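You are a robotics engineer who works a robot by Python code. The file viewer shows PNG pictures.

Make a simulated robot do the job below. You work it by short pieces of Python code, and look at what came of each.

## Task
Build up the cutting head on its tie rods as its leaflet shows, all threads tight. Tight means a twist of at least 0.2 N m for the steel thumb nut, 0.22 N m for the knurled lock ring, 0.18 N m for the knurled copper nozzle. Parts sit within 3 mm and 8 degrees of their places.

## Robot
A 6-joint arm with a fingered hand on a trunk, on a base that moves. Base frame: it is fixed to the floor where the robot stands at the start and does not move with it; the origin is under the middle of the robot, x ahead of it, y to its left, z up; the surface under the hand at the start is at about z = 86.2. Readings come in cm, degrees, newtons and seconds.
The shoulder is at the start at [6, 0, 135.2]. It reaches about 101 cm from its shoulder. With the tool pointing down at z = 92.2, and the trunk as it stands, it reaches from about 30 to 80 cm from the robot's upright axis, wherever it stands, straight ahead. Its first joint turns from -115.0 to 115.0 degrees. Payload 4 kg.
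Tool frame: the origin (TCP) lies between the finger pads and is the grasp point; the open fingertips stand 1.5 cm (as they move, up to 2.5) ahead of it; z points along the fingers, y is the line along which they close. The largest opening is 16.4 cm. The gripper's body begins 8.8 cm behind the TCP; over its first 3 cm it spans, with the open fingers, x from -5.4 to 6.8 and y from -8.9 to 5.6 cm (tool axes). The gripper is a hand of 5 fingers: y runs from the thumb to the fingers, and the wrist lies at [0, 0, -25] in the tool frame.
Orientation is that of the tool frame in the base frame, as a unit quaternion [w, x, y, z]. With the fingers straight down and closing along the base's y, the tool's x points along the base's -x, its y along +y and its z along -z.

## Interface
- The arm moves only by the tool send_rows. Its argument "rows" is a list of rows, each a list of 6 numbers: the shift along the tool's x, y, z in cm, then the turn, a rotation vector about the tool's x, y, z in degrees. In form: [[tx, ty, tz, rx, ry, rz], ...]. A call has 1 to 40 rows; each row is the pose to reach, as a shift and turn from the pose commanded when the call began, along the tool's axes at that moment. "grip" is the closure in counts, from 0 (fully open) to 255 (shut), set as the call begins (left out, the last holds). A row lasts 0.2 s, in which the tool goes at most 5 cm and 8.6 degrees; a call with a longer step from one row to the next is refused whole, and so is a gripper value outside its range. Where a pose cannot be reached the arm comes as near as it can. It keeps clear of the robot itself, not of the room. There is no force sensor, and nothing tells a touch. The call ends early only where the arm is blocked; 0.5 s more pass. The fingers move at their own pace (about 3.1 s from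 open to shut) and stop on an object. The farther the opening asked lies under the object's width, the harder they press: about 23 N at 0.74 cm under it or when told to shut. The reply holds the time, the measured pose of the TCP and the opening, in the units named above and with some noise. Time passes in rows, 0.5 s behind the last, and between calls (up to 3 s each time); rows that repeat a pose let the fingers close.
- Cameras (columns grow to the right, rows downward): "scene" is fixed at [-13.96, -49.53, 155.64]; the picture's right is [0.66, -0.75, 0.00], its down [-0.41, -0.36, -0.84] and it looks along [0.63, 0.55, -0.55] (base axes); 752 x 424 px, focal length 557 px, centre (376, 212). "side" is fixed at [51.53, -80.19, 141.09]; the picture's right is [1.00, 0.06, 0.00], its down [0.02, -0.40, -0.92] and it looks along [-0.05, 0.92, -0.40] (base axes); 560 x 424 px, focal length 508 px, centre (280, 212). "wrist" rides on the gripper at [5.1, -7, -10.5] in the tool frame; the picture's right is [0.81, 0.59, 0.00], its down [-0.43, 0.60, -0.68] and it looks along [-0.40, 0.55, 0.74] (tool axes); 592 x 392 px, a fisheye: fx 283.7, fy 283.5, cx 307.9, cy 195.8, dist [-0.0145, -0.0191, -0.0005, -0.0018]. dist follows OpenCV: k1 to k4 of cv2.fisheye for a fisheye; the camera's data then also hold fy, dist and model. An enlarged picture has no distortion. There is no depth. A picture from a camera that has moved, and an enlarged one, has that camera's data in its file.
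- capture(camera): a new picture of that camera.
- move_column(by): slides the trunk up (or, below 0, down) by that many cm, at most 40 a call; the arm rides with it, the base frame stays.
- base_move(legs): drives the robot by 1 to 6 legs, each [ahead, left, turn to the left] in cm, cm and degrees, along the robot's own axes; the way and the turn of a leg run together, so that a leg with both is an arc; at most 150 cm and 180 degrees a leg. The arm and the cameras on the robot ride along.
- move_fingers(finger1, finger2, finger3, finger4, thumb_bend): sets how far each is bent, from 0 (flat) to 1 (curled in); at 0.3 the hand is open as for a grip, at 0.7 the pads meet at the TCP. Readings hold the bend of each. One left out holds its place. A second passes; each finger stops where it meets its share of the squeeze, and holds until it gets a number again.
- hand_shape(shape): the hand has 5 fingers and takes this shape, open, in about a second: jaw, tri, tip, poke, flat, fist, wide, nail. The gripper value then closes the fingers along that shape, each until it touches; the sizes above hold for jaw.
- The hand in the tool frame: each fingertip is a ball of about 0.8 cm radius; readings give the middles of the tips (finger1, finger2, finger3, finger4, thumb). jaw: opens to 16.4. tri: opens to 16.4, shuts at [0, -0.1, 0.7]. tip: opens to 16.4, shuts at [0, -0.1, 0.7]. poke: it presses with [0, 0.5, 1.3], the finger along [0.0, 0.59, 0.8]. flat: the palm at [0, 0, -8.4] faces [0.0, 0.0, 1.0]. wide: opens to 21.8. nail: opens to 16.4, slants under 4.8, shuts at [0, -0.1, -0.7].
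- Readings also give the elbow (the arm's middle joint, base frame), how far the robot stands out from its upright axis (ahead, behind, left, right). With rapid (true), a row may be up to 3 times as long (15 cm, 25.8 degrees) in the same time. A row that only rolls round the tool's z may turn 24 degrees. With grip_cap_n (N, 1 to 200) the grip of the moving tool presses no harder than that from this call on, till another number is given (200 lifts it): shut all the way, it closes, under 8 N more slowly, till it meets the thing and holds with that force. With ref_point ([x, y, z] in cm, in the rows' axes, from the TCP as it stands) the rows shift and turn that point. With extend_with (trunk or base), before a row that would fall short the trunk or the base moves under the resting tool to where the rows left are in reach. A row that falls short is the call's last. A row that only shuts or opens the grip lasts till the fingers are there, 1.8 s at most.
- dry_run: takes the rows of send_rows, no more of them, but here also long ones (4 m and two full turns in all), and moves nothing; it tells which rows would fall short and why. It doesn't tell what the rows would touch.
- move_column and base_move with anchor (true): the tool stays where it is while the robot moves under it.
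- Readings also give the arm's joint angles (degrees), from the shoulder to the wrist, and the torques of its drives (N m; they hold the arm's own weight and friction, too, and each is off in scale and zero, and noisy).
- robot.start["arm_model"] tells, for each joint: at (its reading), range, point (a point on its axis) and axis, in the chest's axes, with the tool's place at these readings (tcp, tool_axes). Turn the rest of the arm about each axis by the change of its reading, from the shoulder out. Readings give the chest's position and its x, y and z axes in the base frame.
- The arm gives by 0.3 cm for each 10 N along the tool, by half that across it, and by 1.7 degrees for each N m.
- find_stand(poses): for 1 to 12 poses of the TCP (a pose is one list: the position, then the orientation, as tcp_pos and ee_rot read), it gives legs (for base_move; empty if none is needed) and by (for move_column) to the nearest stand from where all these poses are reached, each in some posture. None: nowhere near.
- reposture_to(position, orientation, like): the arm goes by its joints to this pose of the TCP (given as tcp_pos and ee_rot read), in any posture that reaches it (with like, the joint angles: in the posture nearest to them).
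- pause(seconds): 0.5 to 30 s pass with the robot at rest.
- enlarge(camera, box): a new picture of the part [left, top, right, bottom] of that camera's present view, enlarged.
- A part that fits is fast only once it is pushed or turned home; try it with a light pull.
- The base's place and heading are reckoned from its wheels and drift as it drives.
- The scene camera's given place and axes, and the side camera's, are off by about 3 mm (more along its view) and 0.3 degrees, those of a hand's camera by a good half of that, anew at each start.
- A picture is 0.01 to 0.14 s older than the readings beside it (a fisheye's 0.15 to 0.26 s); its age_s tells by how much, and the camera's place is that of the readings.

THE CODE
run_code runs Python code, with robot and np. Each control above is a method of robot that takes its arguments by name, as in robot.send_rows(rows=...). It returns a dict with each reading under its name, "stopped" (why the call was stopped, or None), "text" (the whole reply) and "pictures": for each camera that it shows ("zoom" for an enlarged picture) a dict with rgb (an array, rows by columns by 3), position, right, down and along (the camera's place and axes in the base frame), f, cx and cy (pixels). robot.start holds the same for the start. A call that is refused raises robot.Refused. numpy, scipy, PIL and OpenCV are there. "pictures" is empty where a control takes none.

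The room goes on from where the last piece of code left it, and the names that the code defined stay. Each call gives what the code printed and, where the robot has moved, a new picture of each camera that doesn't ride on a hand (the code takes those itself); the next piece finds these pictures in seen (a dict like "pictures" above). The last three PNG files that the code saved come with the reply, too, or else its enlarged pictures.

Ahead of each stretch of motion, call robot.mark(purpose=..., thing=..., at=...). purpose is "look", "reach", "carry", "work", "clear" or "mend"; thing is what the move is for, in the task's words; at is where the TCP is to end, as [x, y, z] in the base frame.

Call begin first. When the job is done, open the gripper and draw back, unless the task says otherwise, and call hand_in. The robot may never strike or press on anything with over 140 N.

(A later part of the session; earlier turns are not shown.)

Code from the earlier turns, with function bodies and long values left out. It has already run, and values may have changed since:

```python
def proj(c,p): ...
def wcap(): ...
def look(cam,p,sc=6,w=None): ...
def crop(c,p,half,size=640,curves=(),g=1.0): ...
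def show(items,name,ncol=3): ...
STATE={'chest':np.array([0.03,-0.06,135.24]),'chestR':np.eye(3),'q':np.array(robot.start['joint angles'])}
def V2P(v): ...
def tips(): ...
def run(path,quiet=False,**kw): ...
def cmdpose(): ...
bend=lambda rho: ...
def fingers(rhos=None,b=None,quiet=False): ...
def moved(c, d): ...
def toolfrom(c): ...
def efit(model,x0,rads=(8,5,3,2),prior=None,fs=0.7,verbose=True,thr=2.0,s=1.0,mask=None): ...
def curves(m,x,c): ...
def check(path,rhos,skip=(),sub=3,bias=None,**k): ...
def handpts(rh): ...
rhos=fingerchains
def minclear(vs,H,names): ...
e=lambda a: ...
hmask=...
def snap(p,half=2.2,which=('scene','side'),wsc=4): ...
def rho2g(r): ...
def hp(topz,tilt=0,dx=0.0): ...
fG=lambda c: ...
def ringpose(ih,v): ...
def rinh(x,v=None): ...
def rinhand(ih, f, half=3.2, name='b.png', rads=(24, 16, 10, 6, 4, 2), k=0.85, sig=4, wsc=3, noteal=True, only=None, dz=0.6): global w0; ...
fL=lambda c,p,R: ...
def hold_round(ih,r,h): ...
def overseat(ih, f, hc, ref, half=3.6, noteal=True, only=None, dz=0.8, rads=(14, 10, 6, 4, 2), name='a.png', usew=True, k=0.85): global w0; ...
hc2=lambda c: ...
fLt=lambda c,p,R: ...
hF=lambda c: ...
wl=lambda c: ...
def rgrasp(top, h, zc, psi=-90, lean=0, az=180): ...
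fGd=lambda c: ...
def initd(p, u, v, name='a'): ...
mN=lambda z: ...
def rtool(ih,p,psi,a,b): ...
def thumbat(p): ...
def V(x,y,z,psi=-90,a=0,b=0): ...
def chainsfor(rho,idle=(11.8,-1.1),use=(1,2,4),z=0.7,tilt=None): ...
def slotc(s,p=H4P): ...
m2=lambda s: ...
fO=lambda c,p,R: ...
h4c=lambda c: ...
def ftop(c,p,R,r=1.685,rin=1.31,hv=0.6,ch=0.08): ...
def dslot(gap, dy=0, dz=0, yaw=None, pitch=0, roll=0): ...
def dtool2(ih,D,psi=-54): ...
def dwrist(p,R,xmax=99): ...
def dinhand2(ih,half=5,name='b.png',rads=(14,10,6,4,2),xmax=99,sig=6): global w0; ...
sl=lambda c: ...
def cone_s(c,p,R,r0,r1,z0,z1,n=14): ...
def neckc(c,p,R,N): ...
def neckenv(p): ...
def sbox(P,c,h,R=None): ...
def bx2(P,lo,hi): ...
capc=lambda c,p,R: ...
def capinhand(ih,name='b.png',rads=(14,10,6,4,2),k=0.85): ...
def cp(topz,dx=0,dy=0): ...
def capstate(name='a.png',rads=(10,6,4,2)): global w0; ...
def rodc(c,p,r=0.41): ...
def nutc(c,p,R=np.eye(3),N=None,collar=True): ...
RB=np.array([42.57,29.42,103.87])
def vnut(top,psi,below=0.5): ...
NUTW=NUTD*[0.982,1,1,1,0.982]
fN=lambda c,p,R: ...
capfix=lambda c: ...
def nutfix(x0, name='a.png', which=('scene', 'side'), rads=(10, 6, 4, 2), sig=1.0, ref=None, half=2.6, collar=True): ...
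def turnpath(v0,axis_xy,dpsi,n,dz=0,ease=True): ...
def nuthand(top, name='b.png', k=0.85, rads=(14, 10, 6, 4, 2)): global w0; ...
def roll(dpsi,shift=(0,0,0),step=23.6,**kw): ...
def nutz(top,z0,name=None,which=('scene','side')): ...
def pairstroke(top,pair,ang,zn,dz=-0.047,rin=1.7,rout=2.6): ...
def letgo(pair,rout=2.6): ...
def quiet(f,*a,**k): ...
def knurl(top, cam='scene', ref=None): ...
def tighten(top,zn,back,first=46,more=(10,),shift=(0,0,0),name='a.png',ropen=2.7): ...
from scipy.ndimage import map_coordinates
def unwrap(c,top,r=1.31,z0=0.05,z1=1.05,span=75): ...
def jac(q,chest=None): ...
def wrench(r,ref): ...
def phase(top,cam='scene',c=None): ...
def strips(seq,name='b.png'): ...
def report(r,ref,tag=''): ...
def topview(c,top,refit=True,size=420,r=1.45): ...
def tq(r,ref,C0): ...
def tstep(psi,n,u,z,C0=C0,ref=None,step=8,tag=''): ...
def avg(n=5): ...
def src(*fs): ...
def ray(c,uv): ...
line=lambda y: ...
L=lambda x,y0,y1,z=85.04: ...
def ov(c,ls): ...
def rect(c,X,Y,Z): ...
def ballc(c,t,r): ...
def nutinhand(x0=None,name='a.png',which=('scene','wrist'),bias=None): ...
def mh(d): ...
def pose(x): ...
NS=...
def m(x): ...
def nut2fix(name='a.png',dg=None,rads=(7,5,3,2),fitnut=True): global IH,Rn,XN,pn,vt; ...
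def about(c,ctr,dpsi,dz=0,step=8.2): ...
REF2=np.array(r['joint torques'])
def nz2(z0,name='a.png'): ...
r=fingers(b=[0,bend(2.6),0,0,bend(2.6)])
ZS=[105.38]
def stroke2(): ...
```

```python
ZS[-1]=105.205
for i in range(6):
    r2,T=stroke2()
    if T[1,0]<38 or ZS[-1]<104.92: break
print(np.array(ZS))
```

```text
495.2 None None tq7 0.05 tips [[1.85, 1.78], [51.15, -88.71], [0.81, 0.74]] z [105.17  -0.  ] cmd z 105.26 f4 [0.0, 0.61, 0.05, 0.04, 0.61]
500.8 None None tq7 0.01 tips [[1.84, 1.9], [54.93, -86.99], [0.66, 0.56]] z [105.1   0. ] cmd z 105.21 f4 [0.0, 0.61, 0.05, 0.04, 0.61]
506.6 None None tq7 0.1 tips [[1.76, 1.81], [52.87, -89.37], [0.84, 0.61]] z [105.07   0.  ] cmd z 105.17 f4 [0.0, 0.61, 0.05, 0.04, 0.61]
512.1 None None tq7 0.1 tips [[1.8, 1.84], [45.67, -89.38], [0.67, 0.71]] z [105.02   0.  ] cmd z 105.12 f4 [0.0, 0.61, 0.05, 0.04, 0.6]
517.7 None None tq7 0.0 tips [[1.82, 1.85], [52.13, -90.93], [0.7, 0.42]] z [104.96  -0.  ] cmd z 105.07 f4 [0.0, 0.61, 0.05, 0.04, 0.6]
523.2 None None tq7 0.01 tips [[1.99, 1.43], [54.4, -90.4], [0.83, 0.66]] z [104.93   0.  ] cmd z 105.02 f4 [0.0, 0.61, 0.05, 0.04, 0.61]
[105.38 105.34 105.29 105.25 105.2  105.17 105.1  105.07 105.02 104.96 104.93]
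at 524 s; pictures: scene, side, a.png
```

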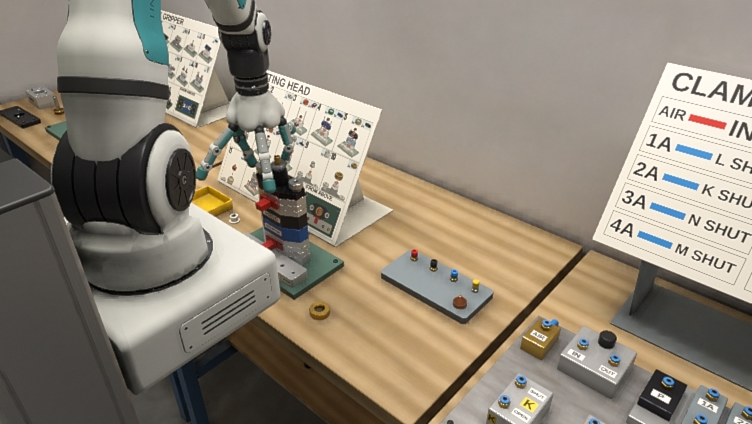

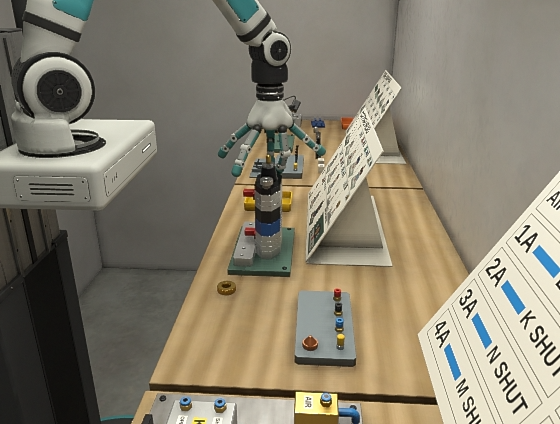

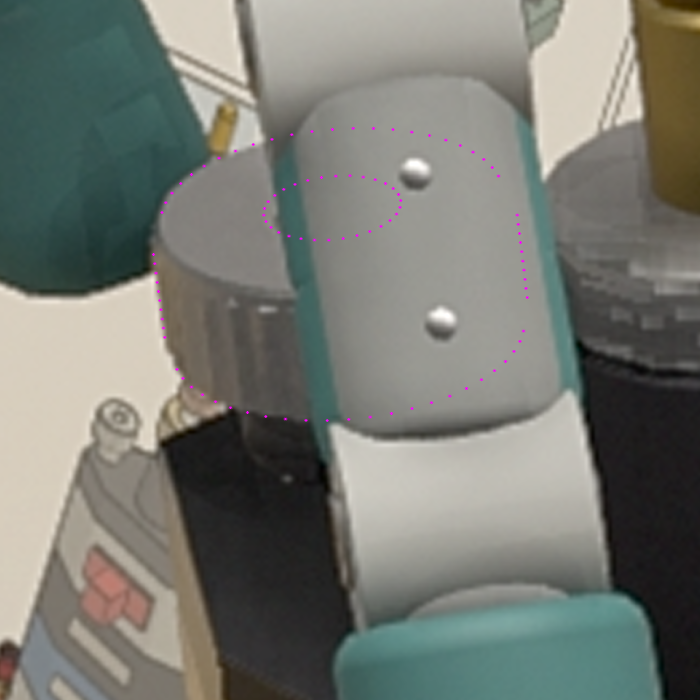

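```python
r=roll(138); r=fingers([None,1.7,None,None,1.7]); report(r,REF2)
top2=np.array([RB[0],RB[1],104.91])
def wcrop():
    w=wcap(); p0,R=V2P(toolfrom(w)); c=look('wrist',p0+R@[0,0,0.7],sc=4,w=w); return crop(c,p0+R@[0,0,0.7],2.2,600,g=0.7)
S=[wcrop()]
r=roll(-46,shift=(0,0,-0.015)); report(r,REF2); S.append(wcrop()); show(S,'a.png')
```

```text
t 525.8 stopped None | meas [ 42.72  29.29 105.02 -38.28   0.08  -0.22] off [ 0.07  0.06 -0.    0.21  0.06 -0.21] | w 10.59 bend [0.0, 0.61, 0.05, 0.04, 0.61]
   q [-34.5, 16.4, 0.0, 124.1, 0.3, 39.3, -17.3] tq [-0.77, -14.68, 0.29, -4.82, 0.12, 0.07, 0.02]
t 526.7 stopped None | meas [ 42.84  29.42 105.11 -38.43   0.11   0.04] off [0.19 0.19 0.09 0.06 0.09 0.05] | w 10.69 bend [0.0, 0.65, 0.05, 0.04, 0.65]
   q [-34.5, 16.5, 0.0, 123.9, 0.3, 39.5, -17.1] tq [0.02, -15.34, 0.11, -4.41, 0.15, 0.0, -0.01]
[[  12.38    1.9    11.61   11.68    1.85]
 [ -18.07   54.64  125.72 -162.05  -91.55]
 [  -1.61    0.76   -0.97   -0.94    0.73]]
 526.7 None psi -38 tq7 -0.01 Mz -0.00 F u -1.1 n -0.1 up -1.0 off [0.19 0.19 0.09] 
     rho [12.38  1.9  11.61 11.68  1.85] z [-1.61  0.76 -0.97 -0.94  0.73] lag [ 0. -1.  0.  0.  2.]
t 527.6 stopped None | meas [ 42.79  29.38 105.11 -84.57  -0.08   0.08] off [ 0.14  0.15  0.1  -0.08 -0.1   0.1 ] | w 10.67 bend [0.0, 0.64, 0.05, 0.04, 0.65]
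   q [-34.5, 16.5, 0.0, 124.0, 0.2, 39.5, 29.0] tq [0.69, -15.12, -0.01, -3.88, -0.15, 0.23, 0.02]
 527.6 None psi -84 tq7 0.02 Mz -0.03 F u -2.9 n 0.8 up -1.1 off [0.14 0.15 0.1 ] 
     rho [12.38  1.93 11.61 11.68  1.85] z [-1.61  0.73 -0.97 -0.94  0.73] lag [0. 3. 0. 0. 2.]
at 528 s; pictures: scene, side, a.png
```

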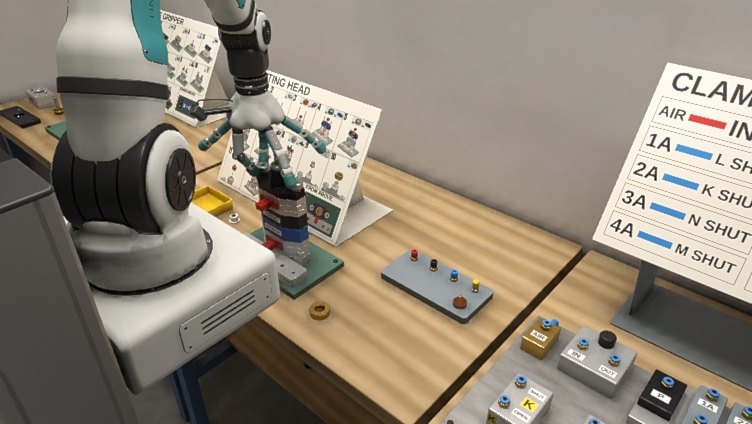

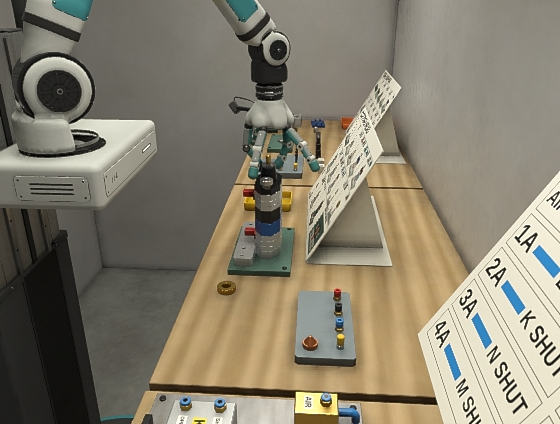

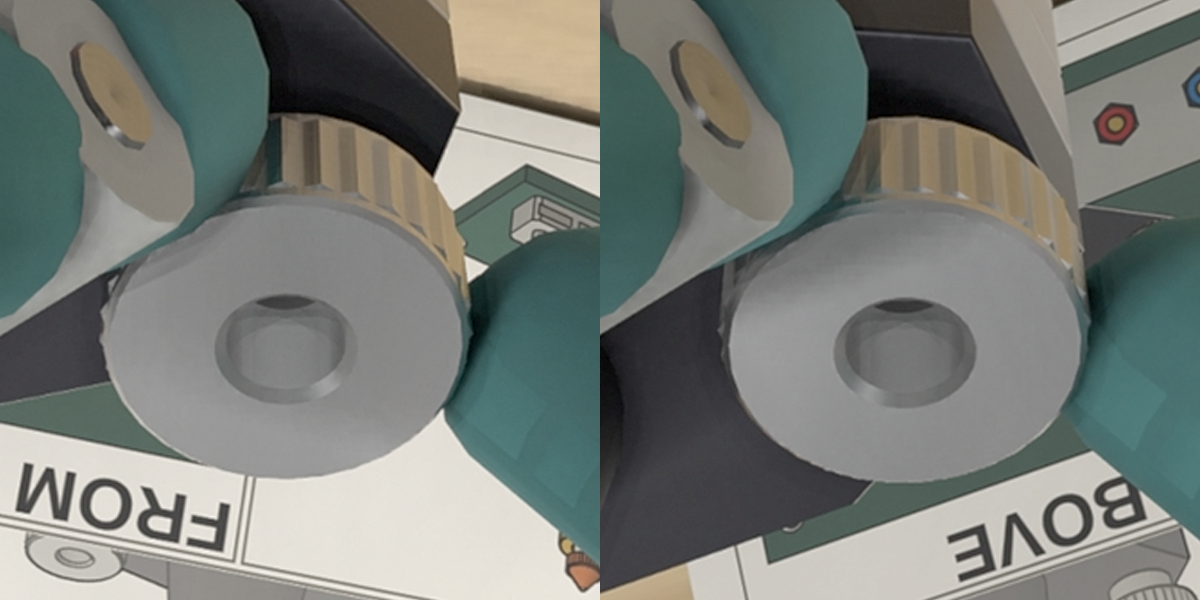

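```python
r=roll(-28.1,shift=(0,0,-0.01)); report(r,REF2); S.append(wcrop()); show(S[-2:],'a.png')
```

```text
t 528.5 stopped None | meas [  42.81   29.16  105.09 -112.68    0.06    0.1 ] off [ 0.16 -0.07  0.09 -0.09  0.04  0.11] | w 10.71 bend [0.0, 0.64, 0.05, 0.04, 0.65]
   q [-34.3, 16.4, 0.0, 124.0, 0.3, 39.4, 56.9] tq [0.38, -15.97, 0.31, -3.49, -0.1, 0.26, 0.01]
 528.5 None psi -113 tq7 0.01 Mz -0.02 F u -2.4 n 1.3 up -0.7 off [ 0.16 -0.07  0.09] 
     rho [12.38  1.89 11.61 11.68  1.85] z [-1.61  0.71 -0.97 -0.94  0.73] lag [ 0. -5.  0.  0.  2.]
at 528 s; pictures: scene, side, a.png
```

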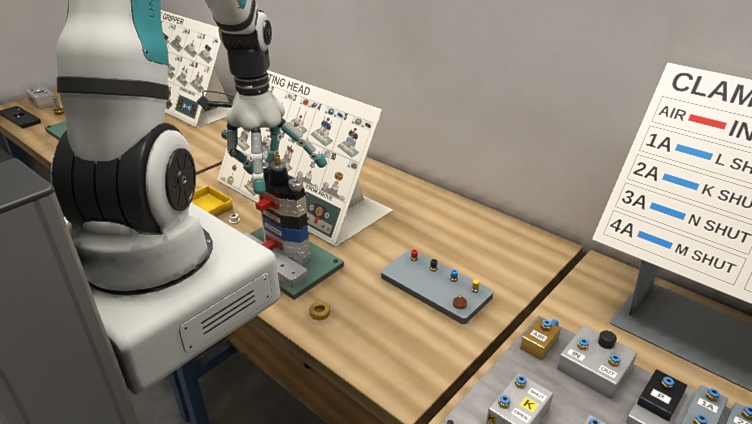

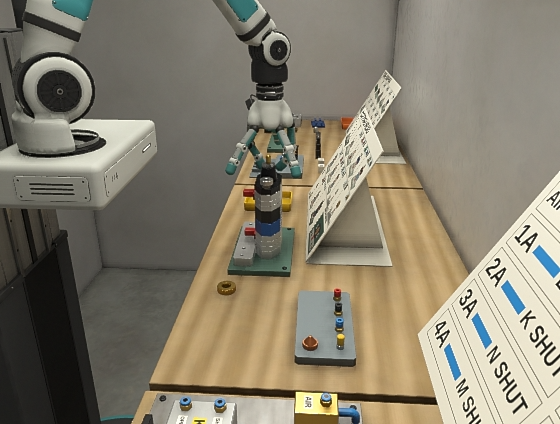

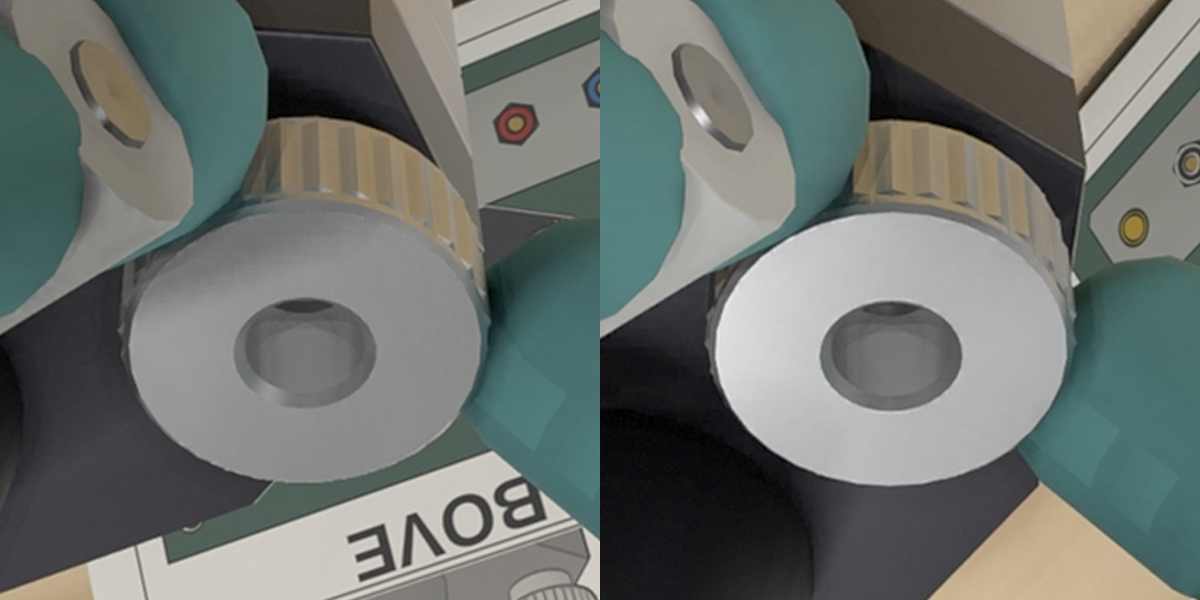

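```python
r=roll(-63.9,shift=(0,0,-0.02)); report(r,REF2); S.append(wcrop())
r=fingers(b=[0,bend(2.6),0,0,bend(2.6)])
z=[nz2(104.9,'b.png') for i in range(3)]; print(np.array(z)); show(S[-2:],'a.png')
```

```text
t 529.6 stopped None | meas [  42.73   29.23  104.78 -176.68    0.11   -0.23] off [ 0.08  0.   -0.2  -0.19  0.09 -0.22] | w 10.69 bend [0.0, 0.65, 0.05, 0.04, 0.65]
   q [-34.6, 16.7, 0.0, 124.0, -0.3, 39.3, 121.4] tq [-0.72, -15.83, 0.31, -4.05, -0.04, 0.18, -0.06]
 529.6 None psi -176 tq7 -0.06 Mz 0.07 F u -0.1 n 1.2 up -0.2 off [ 0.08  0.   -0.2 ] 
     rho [12.38  1.94 11.61 11.68  2.  ] z [-1.61  0.73 -0.97 -0.94  0.85] lag [  0. -15.   0.   0.  -1.]
t 530.8 stopped None | meas [  42.69   28.93  104.86 -176.33    0.1    -0.35] off [ 0.04 -0.3  -0.12  0.16  0.08 -0.34] | w 10.59 bend [0.0, 0.61, 0.05, 0.04, 0.61]
   q [-34.6, 16.6, 0.0, 124.1, -0.4, 39.3, 121.2] tq [-0.35, -15.97, 0.26, -4.3, 0.28, 0.01, 0.01]
[[  12.38    2.63   11.61   11.68    2.65]
 [ -18.07   55.7   125.72 -162.05  -90.43]
 [  -1.61    0.75   -0.97   -0.94    0.73]]
[[104.92  -0.  ]
 [104.91  -0.  ]
 [104.91  -0.  ]]
at 531 s; pictures: scene, side, b.png, a.png
```

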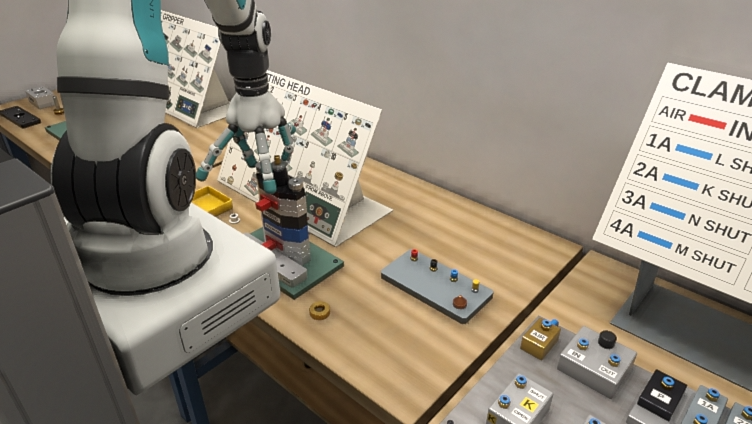

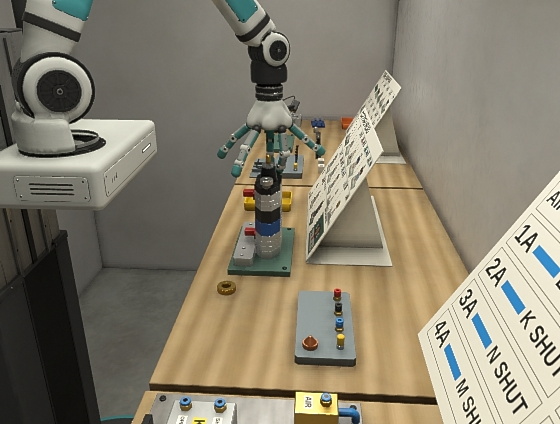

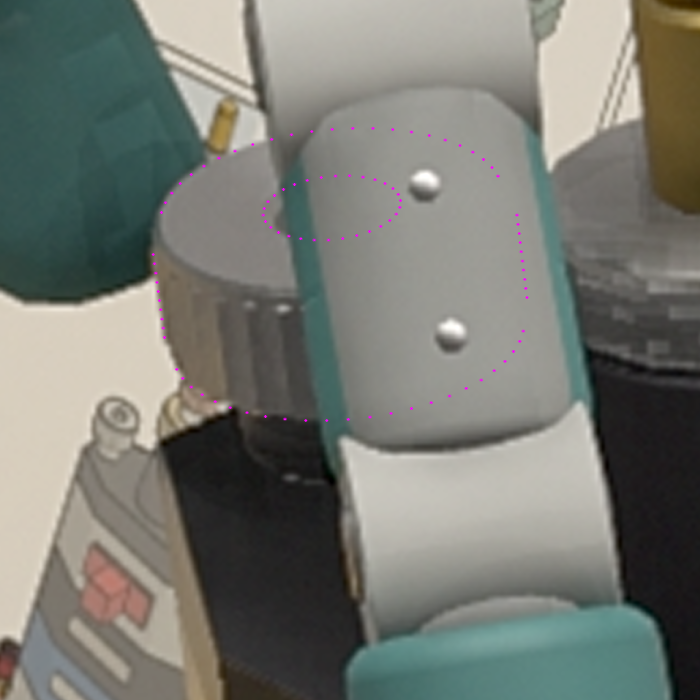

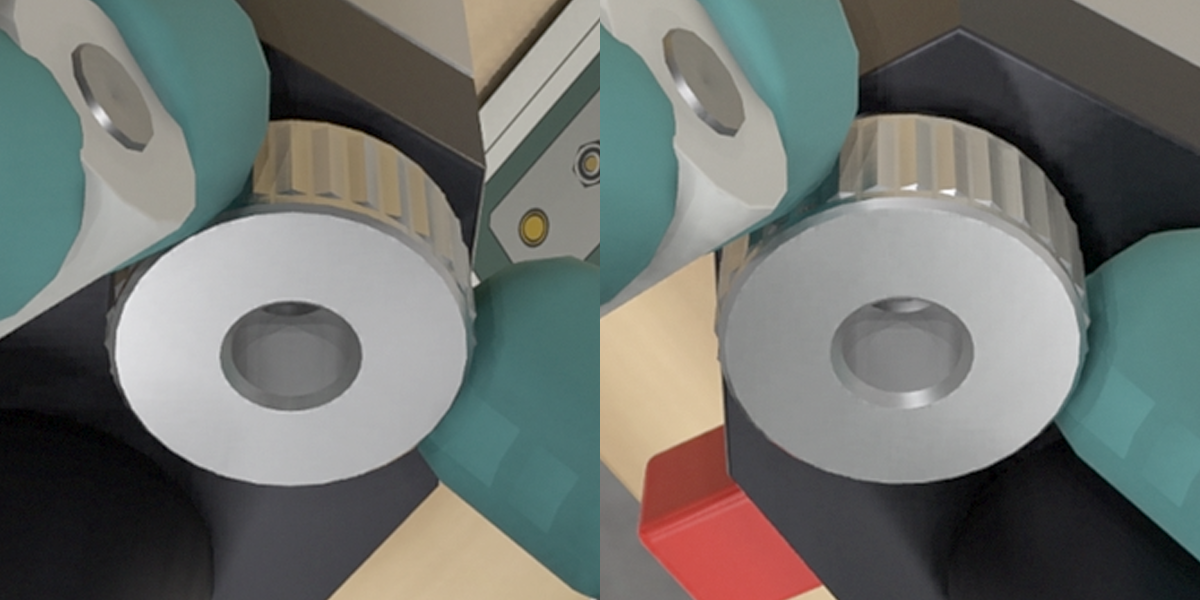

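```python
r=roll(69,shift=(0,0,0.06),quiet=True)
c=STATE['cmd']; v=V(42.65,29.22,105.10,-38.5)
P=[c+(v-c)*k/3 for k in (1,2,3)]+[v]*10
r=run(P,grip=rho2g(2.6),grip_cap_n=200); print(tips())
r,T,Pm,Fi=avg(3); REF2=np.array(r['joint torques']); print(REF2); STATE['cmd']=cmdpose(); print(STATE['cmd']); print(tips())
top2=np.array([RB[0],RB[1],104.90]); off=nuthand(top2)
```

```text
t 534.9 stopped None | meas [ 42.65  29.19 105.16 -38.64  -0.22   0.29] off [ 0.   -0.03  0.06 -0.14 -0.22  0.29] | w 3.7 bend [0.1, 0.61, 0.61, 0.0, 0.61]
   q [-34.7, 16.6, 0.0, 123.9, -0.3, 39.6, -16.3] tq [0.01, -15.83, 0.61, -4.44, 0.16, 0.04, 0.04]
[[  11.22    2.59    2.69   11.81    2.54]
 [ -18.5    56.    125.76 -162.15  -88.65]
 [  -0.51    0.61    0.75   -1.17    0.62]]
tq7 [ 0.03 -0.02 -0.01]
[ -0.31 -15.7    0.18  -4.54   0.16   0.01  -0.  ]
[ 42.68  29.16 105.05 -38.5    0.01   0.  ]
[[  11.5     2.59    2.69   11.81    2.54]
 [ -18.18   56.    125.76 -162.15  -88.65]
 [  -0.7     0.61    0.75   -1.17    0.62]]
  hand axis - nut [-0.11 -0.03] | meas [ 42.65  29.18 105.16] true-meas [-0.19  0.21]
at 536 s; pictures: scene, side, b.png
```

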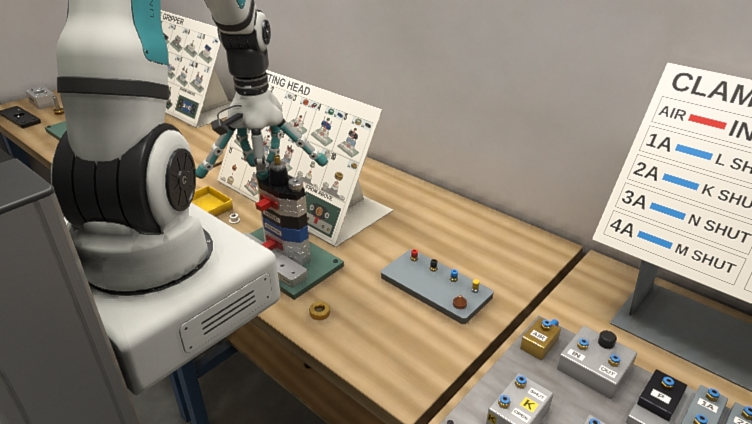

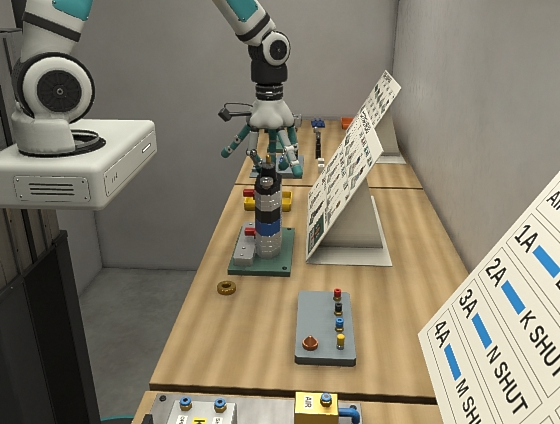

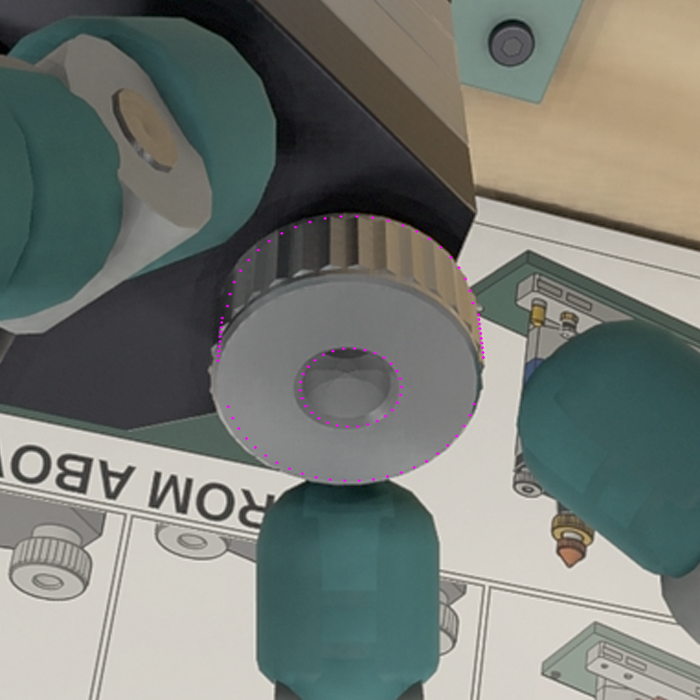

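```python
C2=np.array([42.71,29.22])
v=V(42.70,29.20,105.10,-38.5)
r=run([v,v,v,v],grip=255,quiet=True); r=fingers(b=[0,None,None,0,None]); report(r,REF2,'grip')
def tpose(psi,n,u,z,C0): return np.r_[np.r_[C0,z]+n*e(psi+90)+u*e(psi+180),psi,0,0]
P=np.array([tpose(-50,.1,0,105.1,C2),tpose(-62,.1,.05,105.1,C2),tpose(-73,.15,.1,105.1,C2),tpose(-86,.4,.1,105.1,C2),tpose(-100,.5,.6,105.0,C2)])
q=check(P,rhos(),top=5,skip=('rod2',),bias=np.array([-0.14,0.2,-0.05,0,0,0]))
PH=[('grip',phase(top2))]; strips(PH)
```

```text
t 539.2 stopped None | meas [ 42.67  29.21 105.19 -38.64  -0.22   0.29] off [-0.03  0.01  0.09 -0.14 -0.22  0.29] | w 9.75 bend [0.09, 0.66, 0.65, 0.07, 0.65]
   q [-34.8, 16.6, 0.0, 123.8, -0.4, 39.7, -16.2] tq [-0.54, -15.93, 0.14, -4.95, 0.4, -0.23, 0.02]
[[  11.56    1.76    1.81   11.7     1.87]
 [ -18.61   54.95  121.67 -161.98  -89.39]
 [  -0.9     0.58    0.66   -0.97    0.72]]
grip 539.2 None psi -38 tq7 0.02 Mz -0.03 F u 0.7 n 1.1 up -0.1 off [-0.03  0.01  0.09] 
     rho [11.56  1.76  1.81 11.7   1.87] z [-0.9   0.58  0.66 -0.97  0.72] lag [ 1. -1.  4. -0. -1.]
 rows 5 | every row is in reach
 clear: [(0.47, 'stack', 'thumb', 15), (0.49, 'nutA', 'f4', 9), (0.53, 'neck', 'thumb', 0), (1.86, 'rod1', 'f4', 9), (3.34, 'drawerB', 'thumb', 1)]
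 q end [-35.  18.   0. 122.   0.  40.  45.] min [-35.  17.   0. 122.   0.  39. -17.] max [-34.  18.   0. 124.   0.  40.  45.] ik err 0.00
at 539 s; pictures: scene, side, b.png
```

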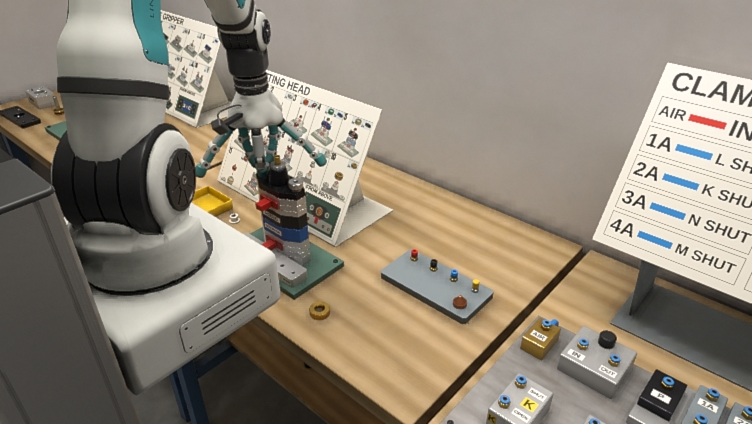

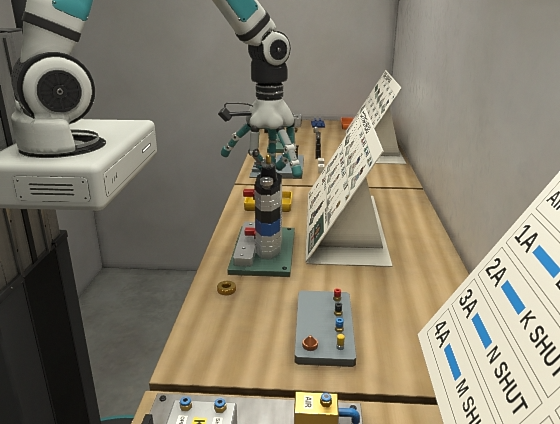

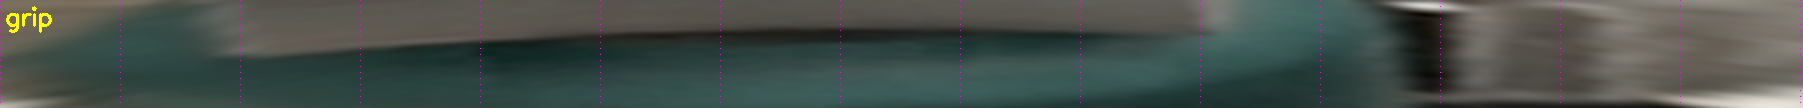

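```python
r=tstep(-73,0.55,0.1,105.12,C0=C2,ref=REF2,step=8.7)
PH.append(('73',phase(top2))); strips(PH); S=[wcrop()]+snap(top2-[0,0,0.6],half=3,which=('scene',)); show([S[0]],'a.png')
```

```text
540.4 None psi -73 tq7 0.15 Mz -0.15 F u 3.5 n 6.9 up -1.4 off [-0.33 -0.23 -0.04] 
     rho [11.61  1.7   1.67 11.7   1.8 ] z [-1.06  0.53  0.58 -0.97  0.66] lag [-0.  9.  3. -0.  0.]
     hand off nut: n 0.17 u -0.02 | nut torque 0.15+-0.01=0.14
at 540 s; pictures: scene, side, b.png, a.png
```

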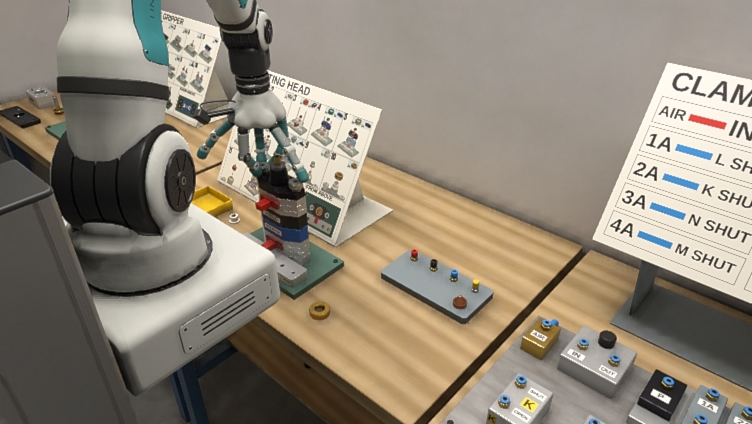

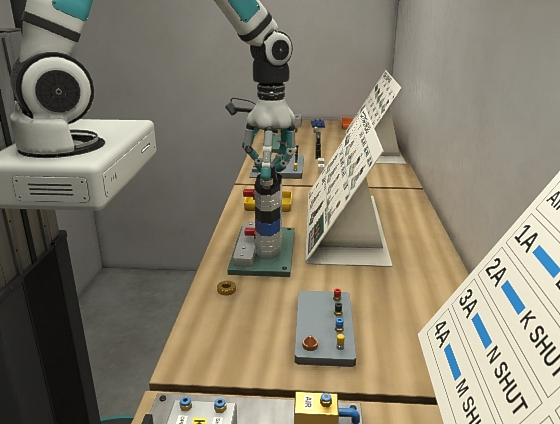

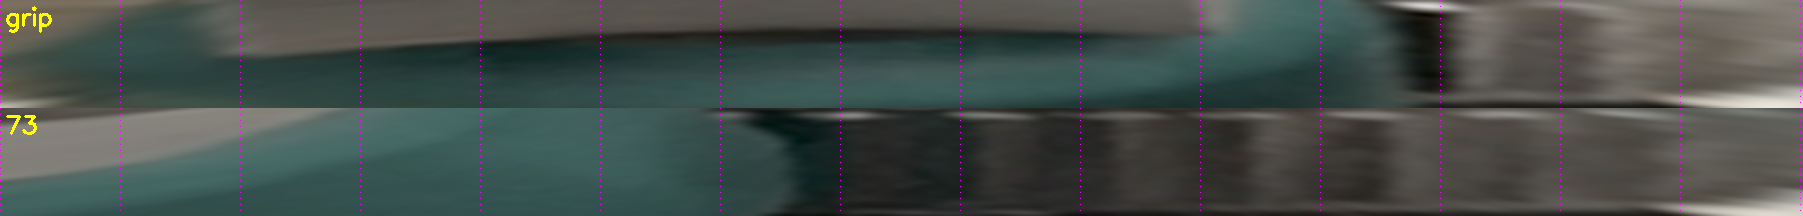

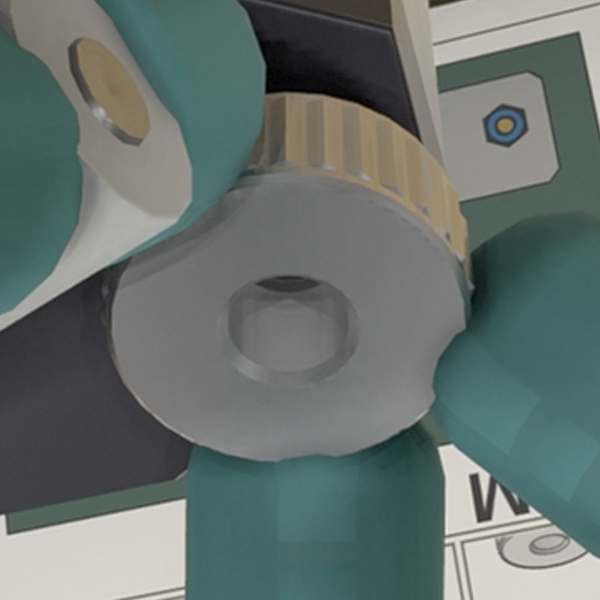

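```python
r=tstep(-89,0.95,0.15,105.14,C0=C2,ref=REF2,step=5.4)
r,T,P,Fi=avg(2); report(r,REF2); print(tq(r,REF2,C2))
PH.append(('89',phase(top2))); strips(PH[1:]); S.append(wcrop()); show([S[0],S[-1]],'a.png')
```

```text
541.6 None psi -89 tq7 0.10 Mz -0.10 F u -2.6 n 10.9 up 1.6 off [-0.56 -0.04 -0.21] 
     rho [11.61  1.45  1.68 11.7   2.13] z [-1.06  0.35  0.64 -0.97  0.85] lag [-0. 15.  6. -0. -2.]
     hand off nut: n 0.39 u 0.12 | nut torque 0.10+0.02=0.12
tq7 [0.14 0.09]
 542.6 None psi -89 tq7 0.12 Mz -0.09 F u -3.0 n 10.9 up 0.3 off [-0.55 -0.05 -0.21] 
     rho [11.61  1.45  1.68 11.7   2.13] z [-1.06  0.35  0.64 -0.97  0.85] lag [-0. 15.  6. -0. -2.]
(np.float64(0.115), np.float64(0.024590909887605414))
at 543 s; pictures: scene, side, b.png, a.png
```

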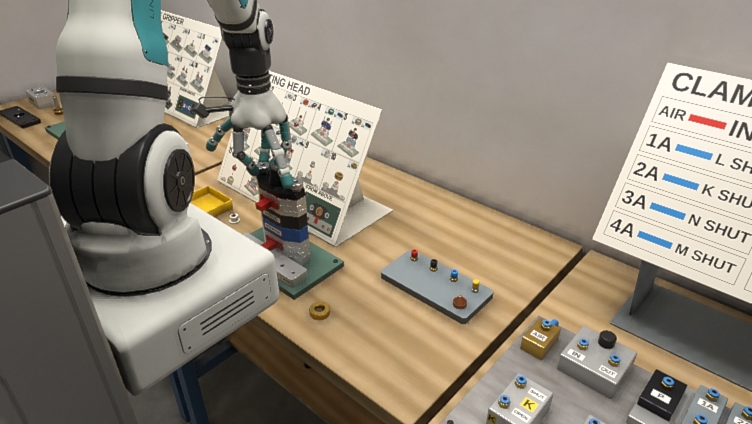

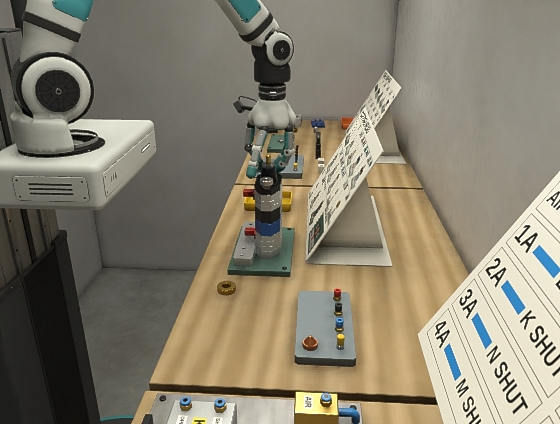

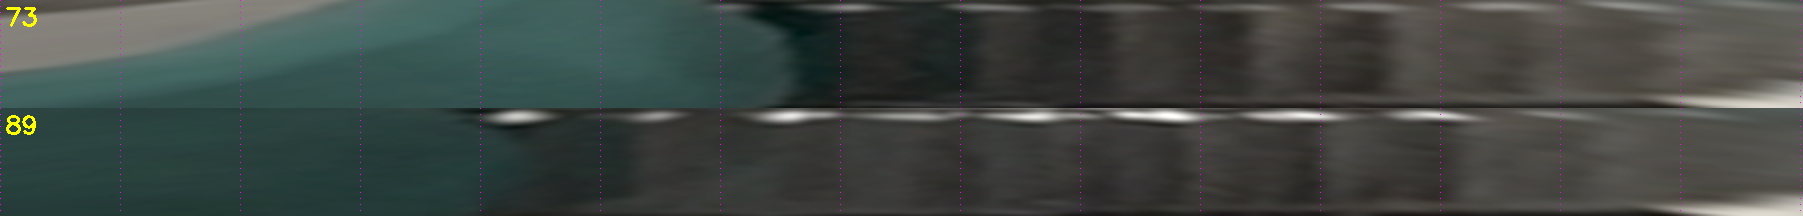

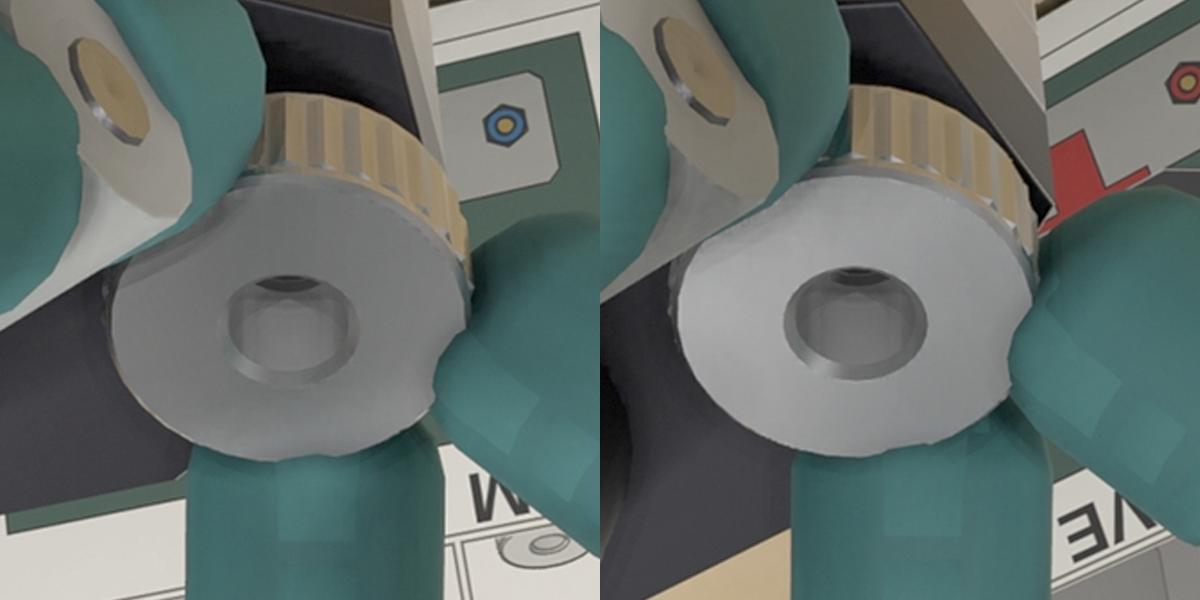

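```python
r=tstep(-104,1.35,0.3,105.22,C0=C2,ref=REF2,step=5)
r,T,P,Fi=avg(3); report(r,REF2); print(tq(r,REF2,C2))
PH.append(('104',phase(top2))); strips(PH[1:]); S.append(wcrop()); show([S[-2],S[-1]],'a.png'); off=nuthand(top2,name=None)
```

```text
543.5 None psi -104 tq7 0.17 Mz -0.13 F u -1.2 n 16.2 up 1.6 off [-0.76 -0.03 -0.16] 
     rho [11.61  1.41  1.41 11.7   2.33] z [-1.06  0.38  0.5  -0.97  0.85] lag [-0. 27. 12. -0.  0.]
     hand off nut: n 0.62 u 0.08 | nut torque 0.17+0.02=0.19
tq7 [0.14 0.18 0.11]
 545.0 None psi -104 tq7 0.14 Mz -0.10 F u -1.0 n 15.7 up 1.2 off [-0.73 -0.05 -0.14] 
     rho [11.61  1.43  1.41 11.7   2.33] z [-1.06  0.37  0.5  -0.97  0.85] lag [-0. 22. 12. -0.  0.]
(np.float64(0.14333333333333334), np.float64(0.01736402041314663))
  hand axis - nut [ 0.64 -0.13] | meas [ 43.36  29.13 105.08] true-meas [-0.16  0.16]
at 545 s; pictures: scene, side, b.png, a.png
```

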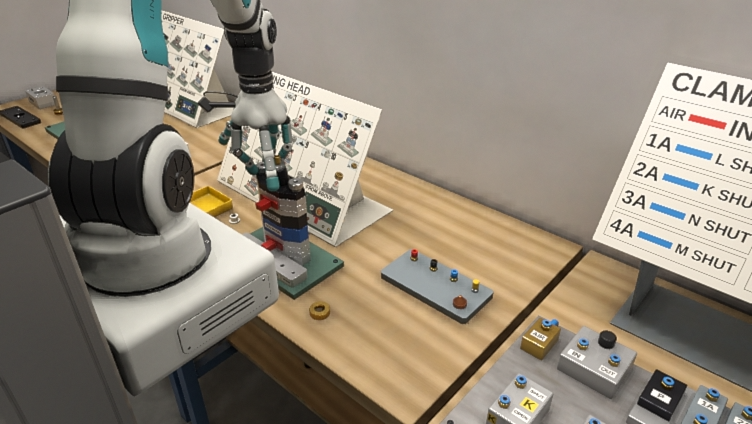

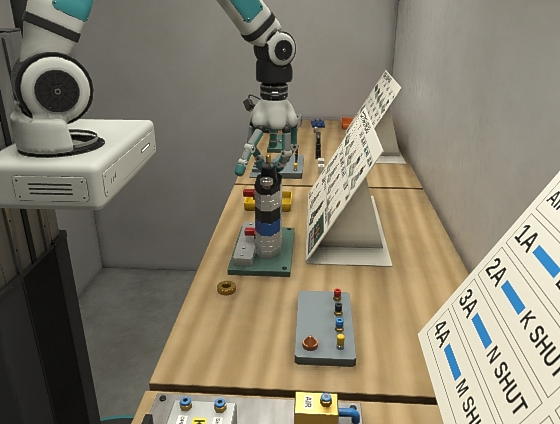

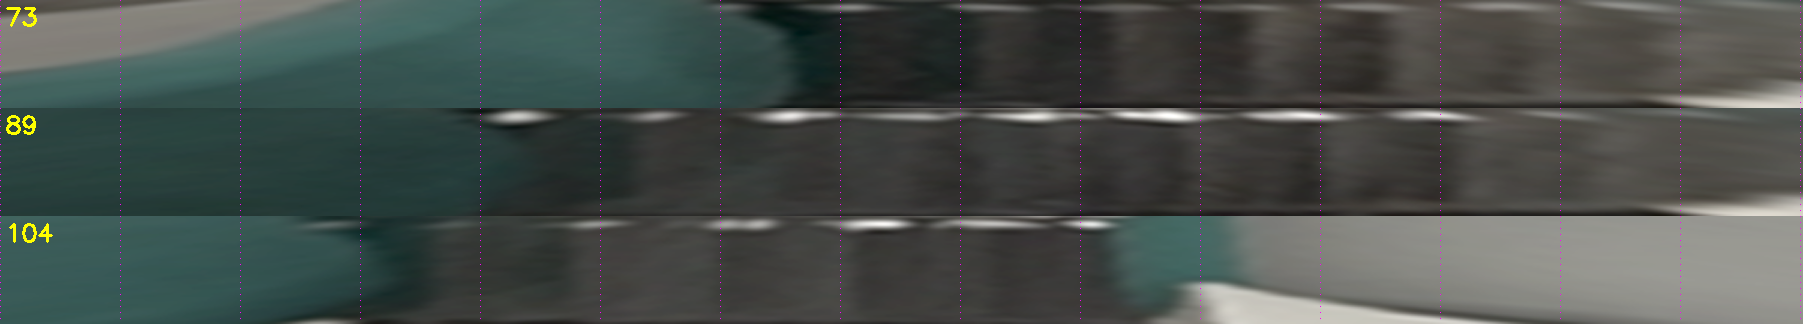

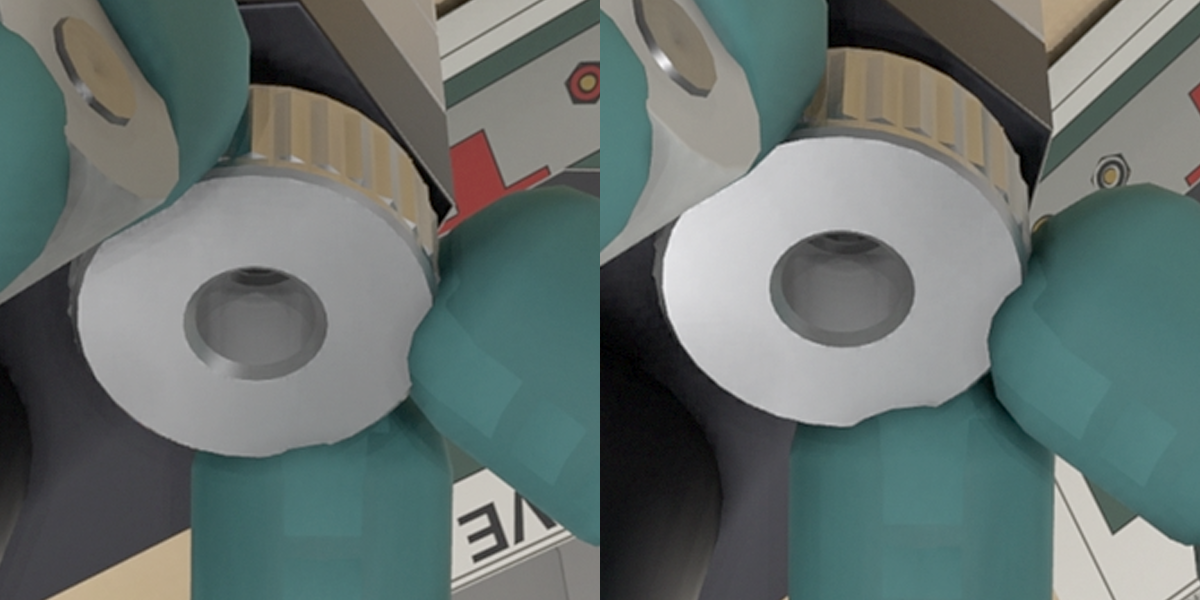

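```python
def phw(top):
    # knurl phase in the world, from the wrist camera
    w=wcap(); v0=toolfrom(w); c=look('wrist',top-[0,0,0.6],sc=5,w=w); zt=STATE['meas'][2]-0.03
    def m(d):
        cc=moved(c,np.r_[d,zt-v0[2],0,0,0]); return [(cc,cv) for cv in nutc(cc,top,N=NUTW,collar=False)]
    d=efit(m,STATE['meas'][:2]+[-0.14,0.2]-v0[:2],rads=(20,12,6,4,2),mask=hmask(np.r_[STATE['meas'][:2]+[-0.14,0.2],zt,v0[3:]],0.95),verbose=False)
    cc=moved(c,np.r_[d,zt-v0[2],0,0,0]); A=np.arange(60,170,0.25); Z=np.linspace(0.1,1.0,60); aa,zz=np.meshgrid(np.radians(A),Z)
    uv=proj(cc,(top+np.stack([1.3*np.cos(aa),1.3*np.sin(aa),-zz],-1)).reshape(-1,3)); G=np.asarray(c['rgb']).astype(float)
    im=np.stack([map_coordinates(G[:,:,k],[uv[:,1],uv[:,0]],order=3) for k in range(3)],1).reshape(len(Z),len(A),3).clip(0,255).astype(np.uint8)
    return (A,im),v0[:2]+d-top[:2]
PW=[('104',phw(top2)[0])]
def tfin(psi,n,u,z,name,step=3,na=3):
    global r
    r=tstep(psi,n,u,z,C0=C2,ref=REF2,step=step); r,T,P,Fi=avg(na); report(r,REF2); p,off=phw(top2); PW.append((name,p)); W=wrench(r,REF2)
    print('  off',off.round(2),'torque',round(r['joint torques'][6]-REF2[6]-(off[0]*W[1]-off[1]*W[0])/100,3),'(encoders)',sum(tq(r,REF2,C2)).round(3), 'neck',minclear([np.r_[top2[:2]+off,STATE['meas'][2:]]],handpts(rhos()),['neck']))
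    PH.append((name,phase(top2))); strips(PH[-3:]); strips(PW[-3:],'c.png'); S.append(wcrop()); show([S[-2],S[-1]],'a.png')
tfin(-110,1.5,0.62,105.28,'110')
```

```text
545.8 None psi -110 tq7 0.19 Mz -0.15 F u 4.0 n 16.9 up 1.5 off [-0.87 -0.1  -0.07] 
     rho [11.61  1.2   1.39 11.7   2.4 ] z [-1.06  0.3   0.47 -0.97  0.87] lag [-0. 18.  8. -0.  1.]
     hand off nut: n 0.72 u 0.23 | nut torque 0.19+0.01=0.20
tq7 [0.19 0.18 0.23]
 547.3 None psi -110 tq7 0.20 Mz -0.17 F u 4.0 n 16.5 up 0.7 off [-0.86 -0.09 -0.07] 
     rho [11.61  1.16  1.39 11.7   2.4 ] z [-1.06  0.32  0.47 -0.97  0.87] lag [-0. 16.  8. -0.  1.]
  off [ 0.69 -0.  ] torque 0.212 (encoders) 0.211 neck (1.05, 'neck', 'f3')
at 547 s; pictures: scene, side, b.png, c.png, a.png
```

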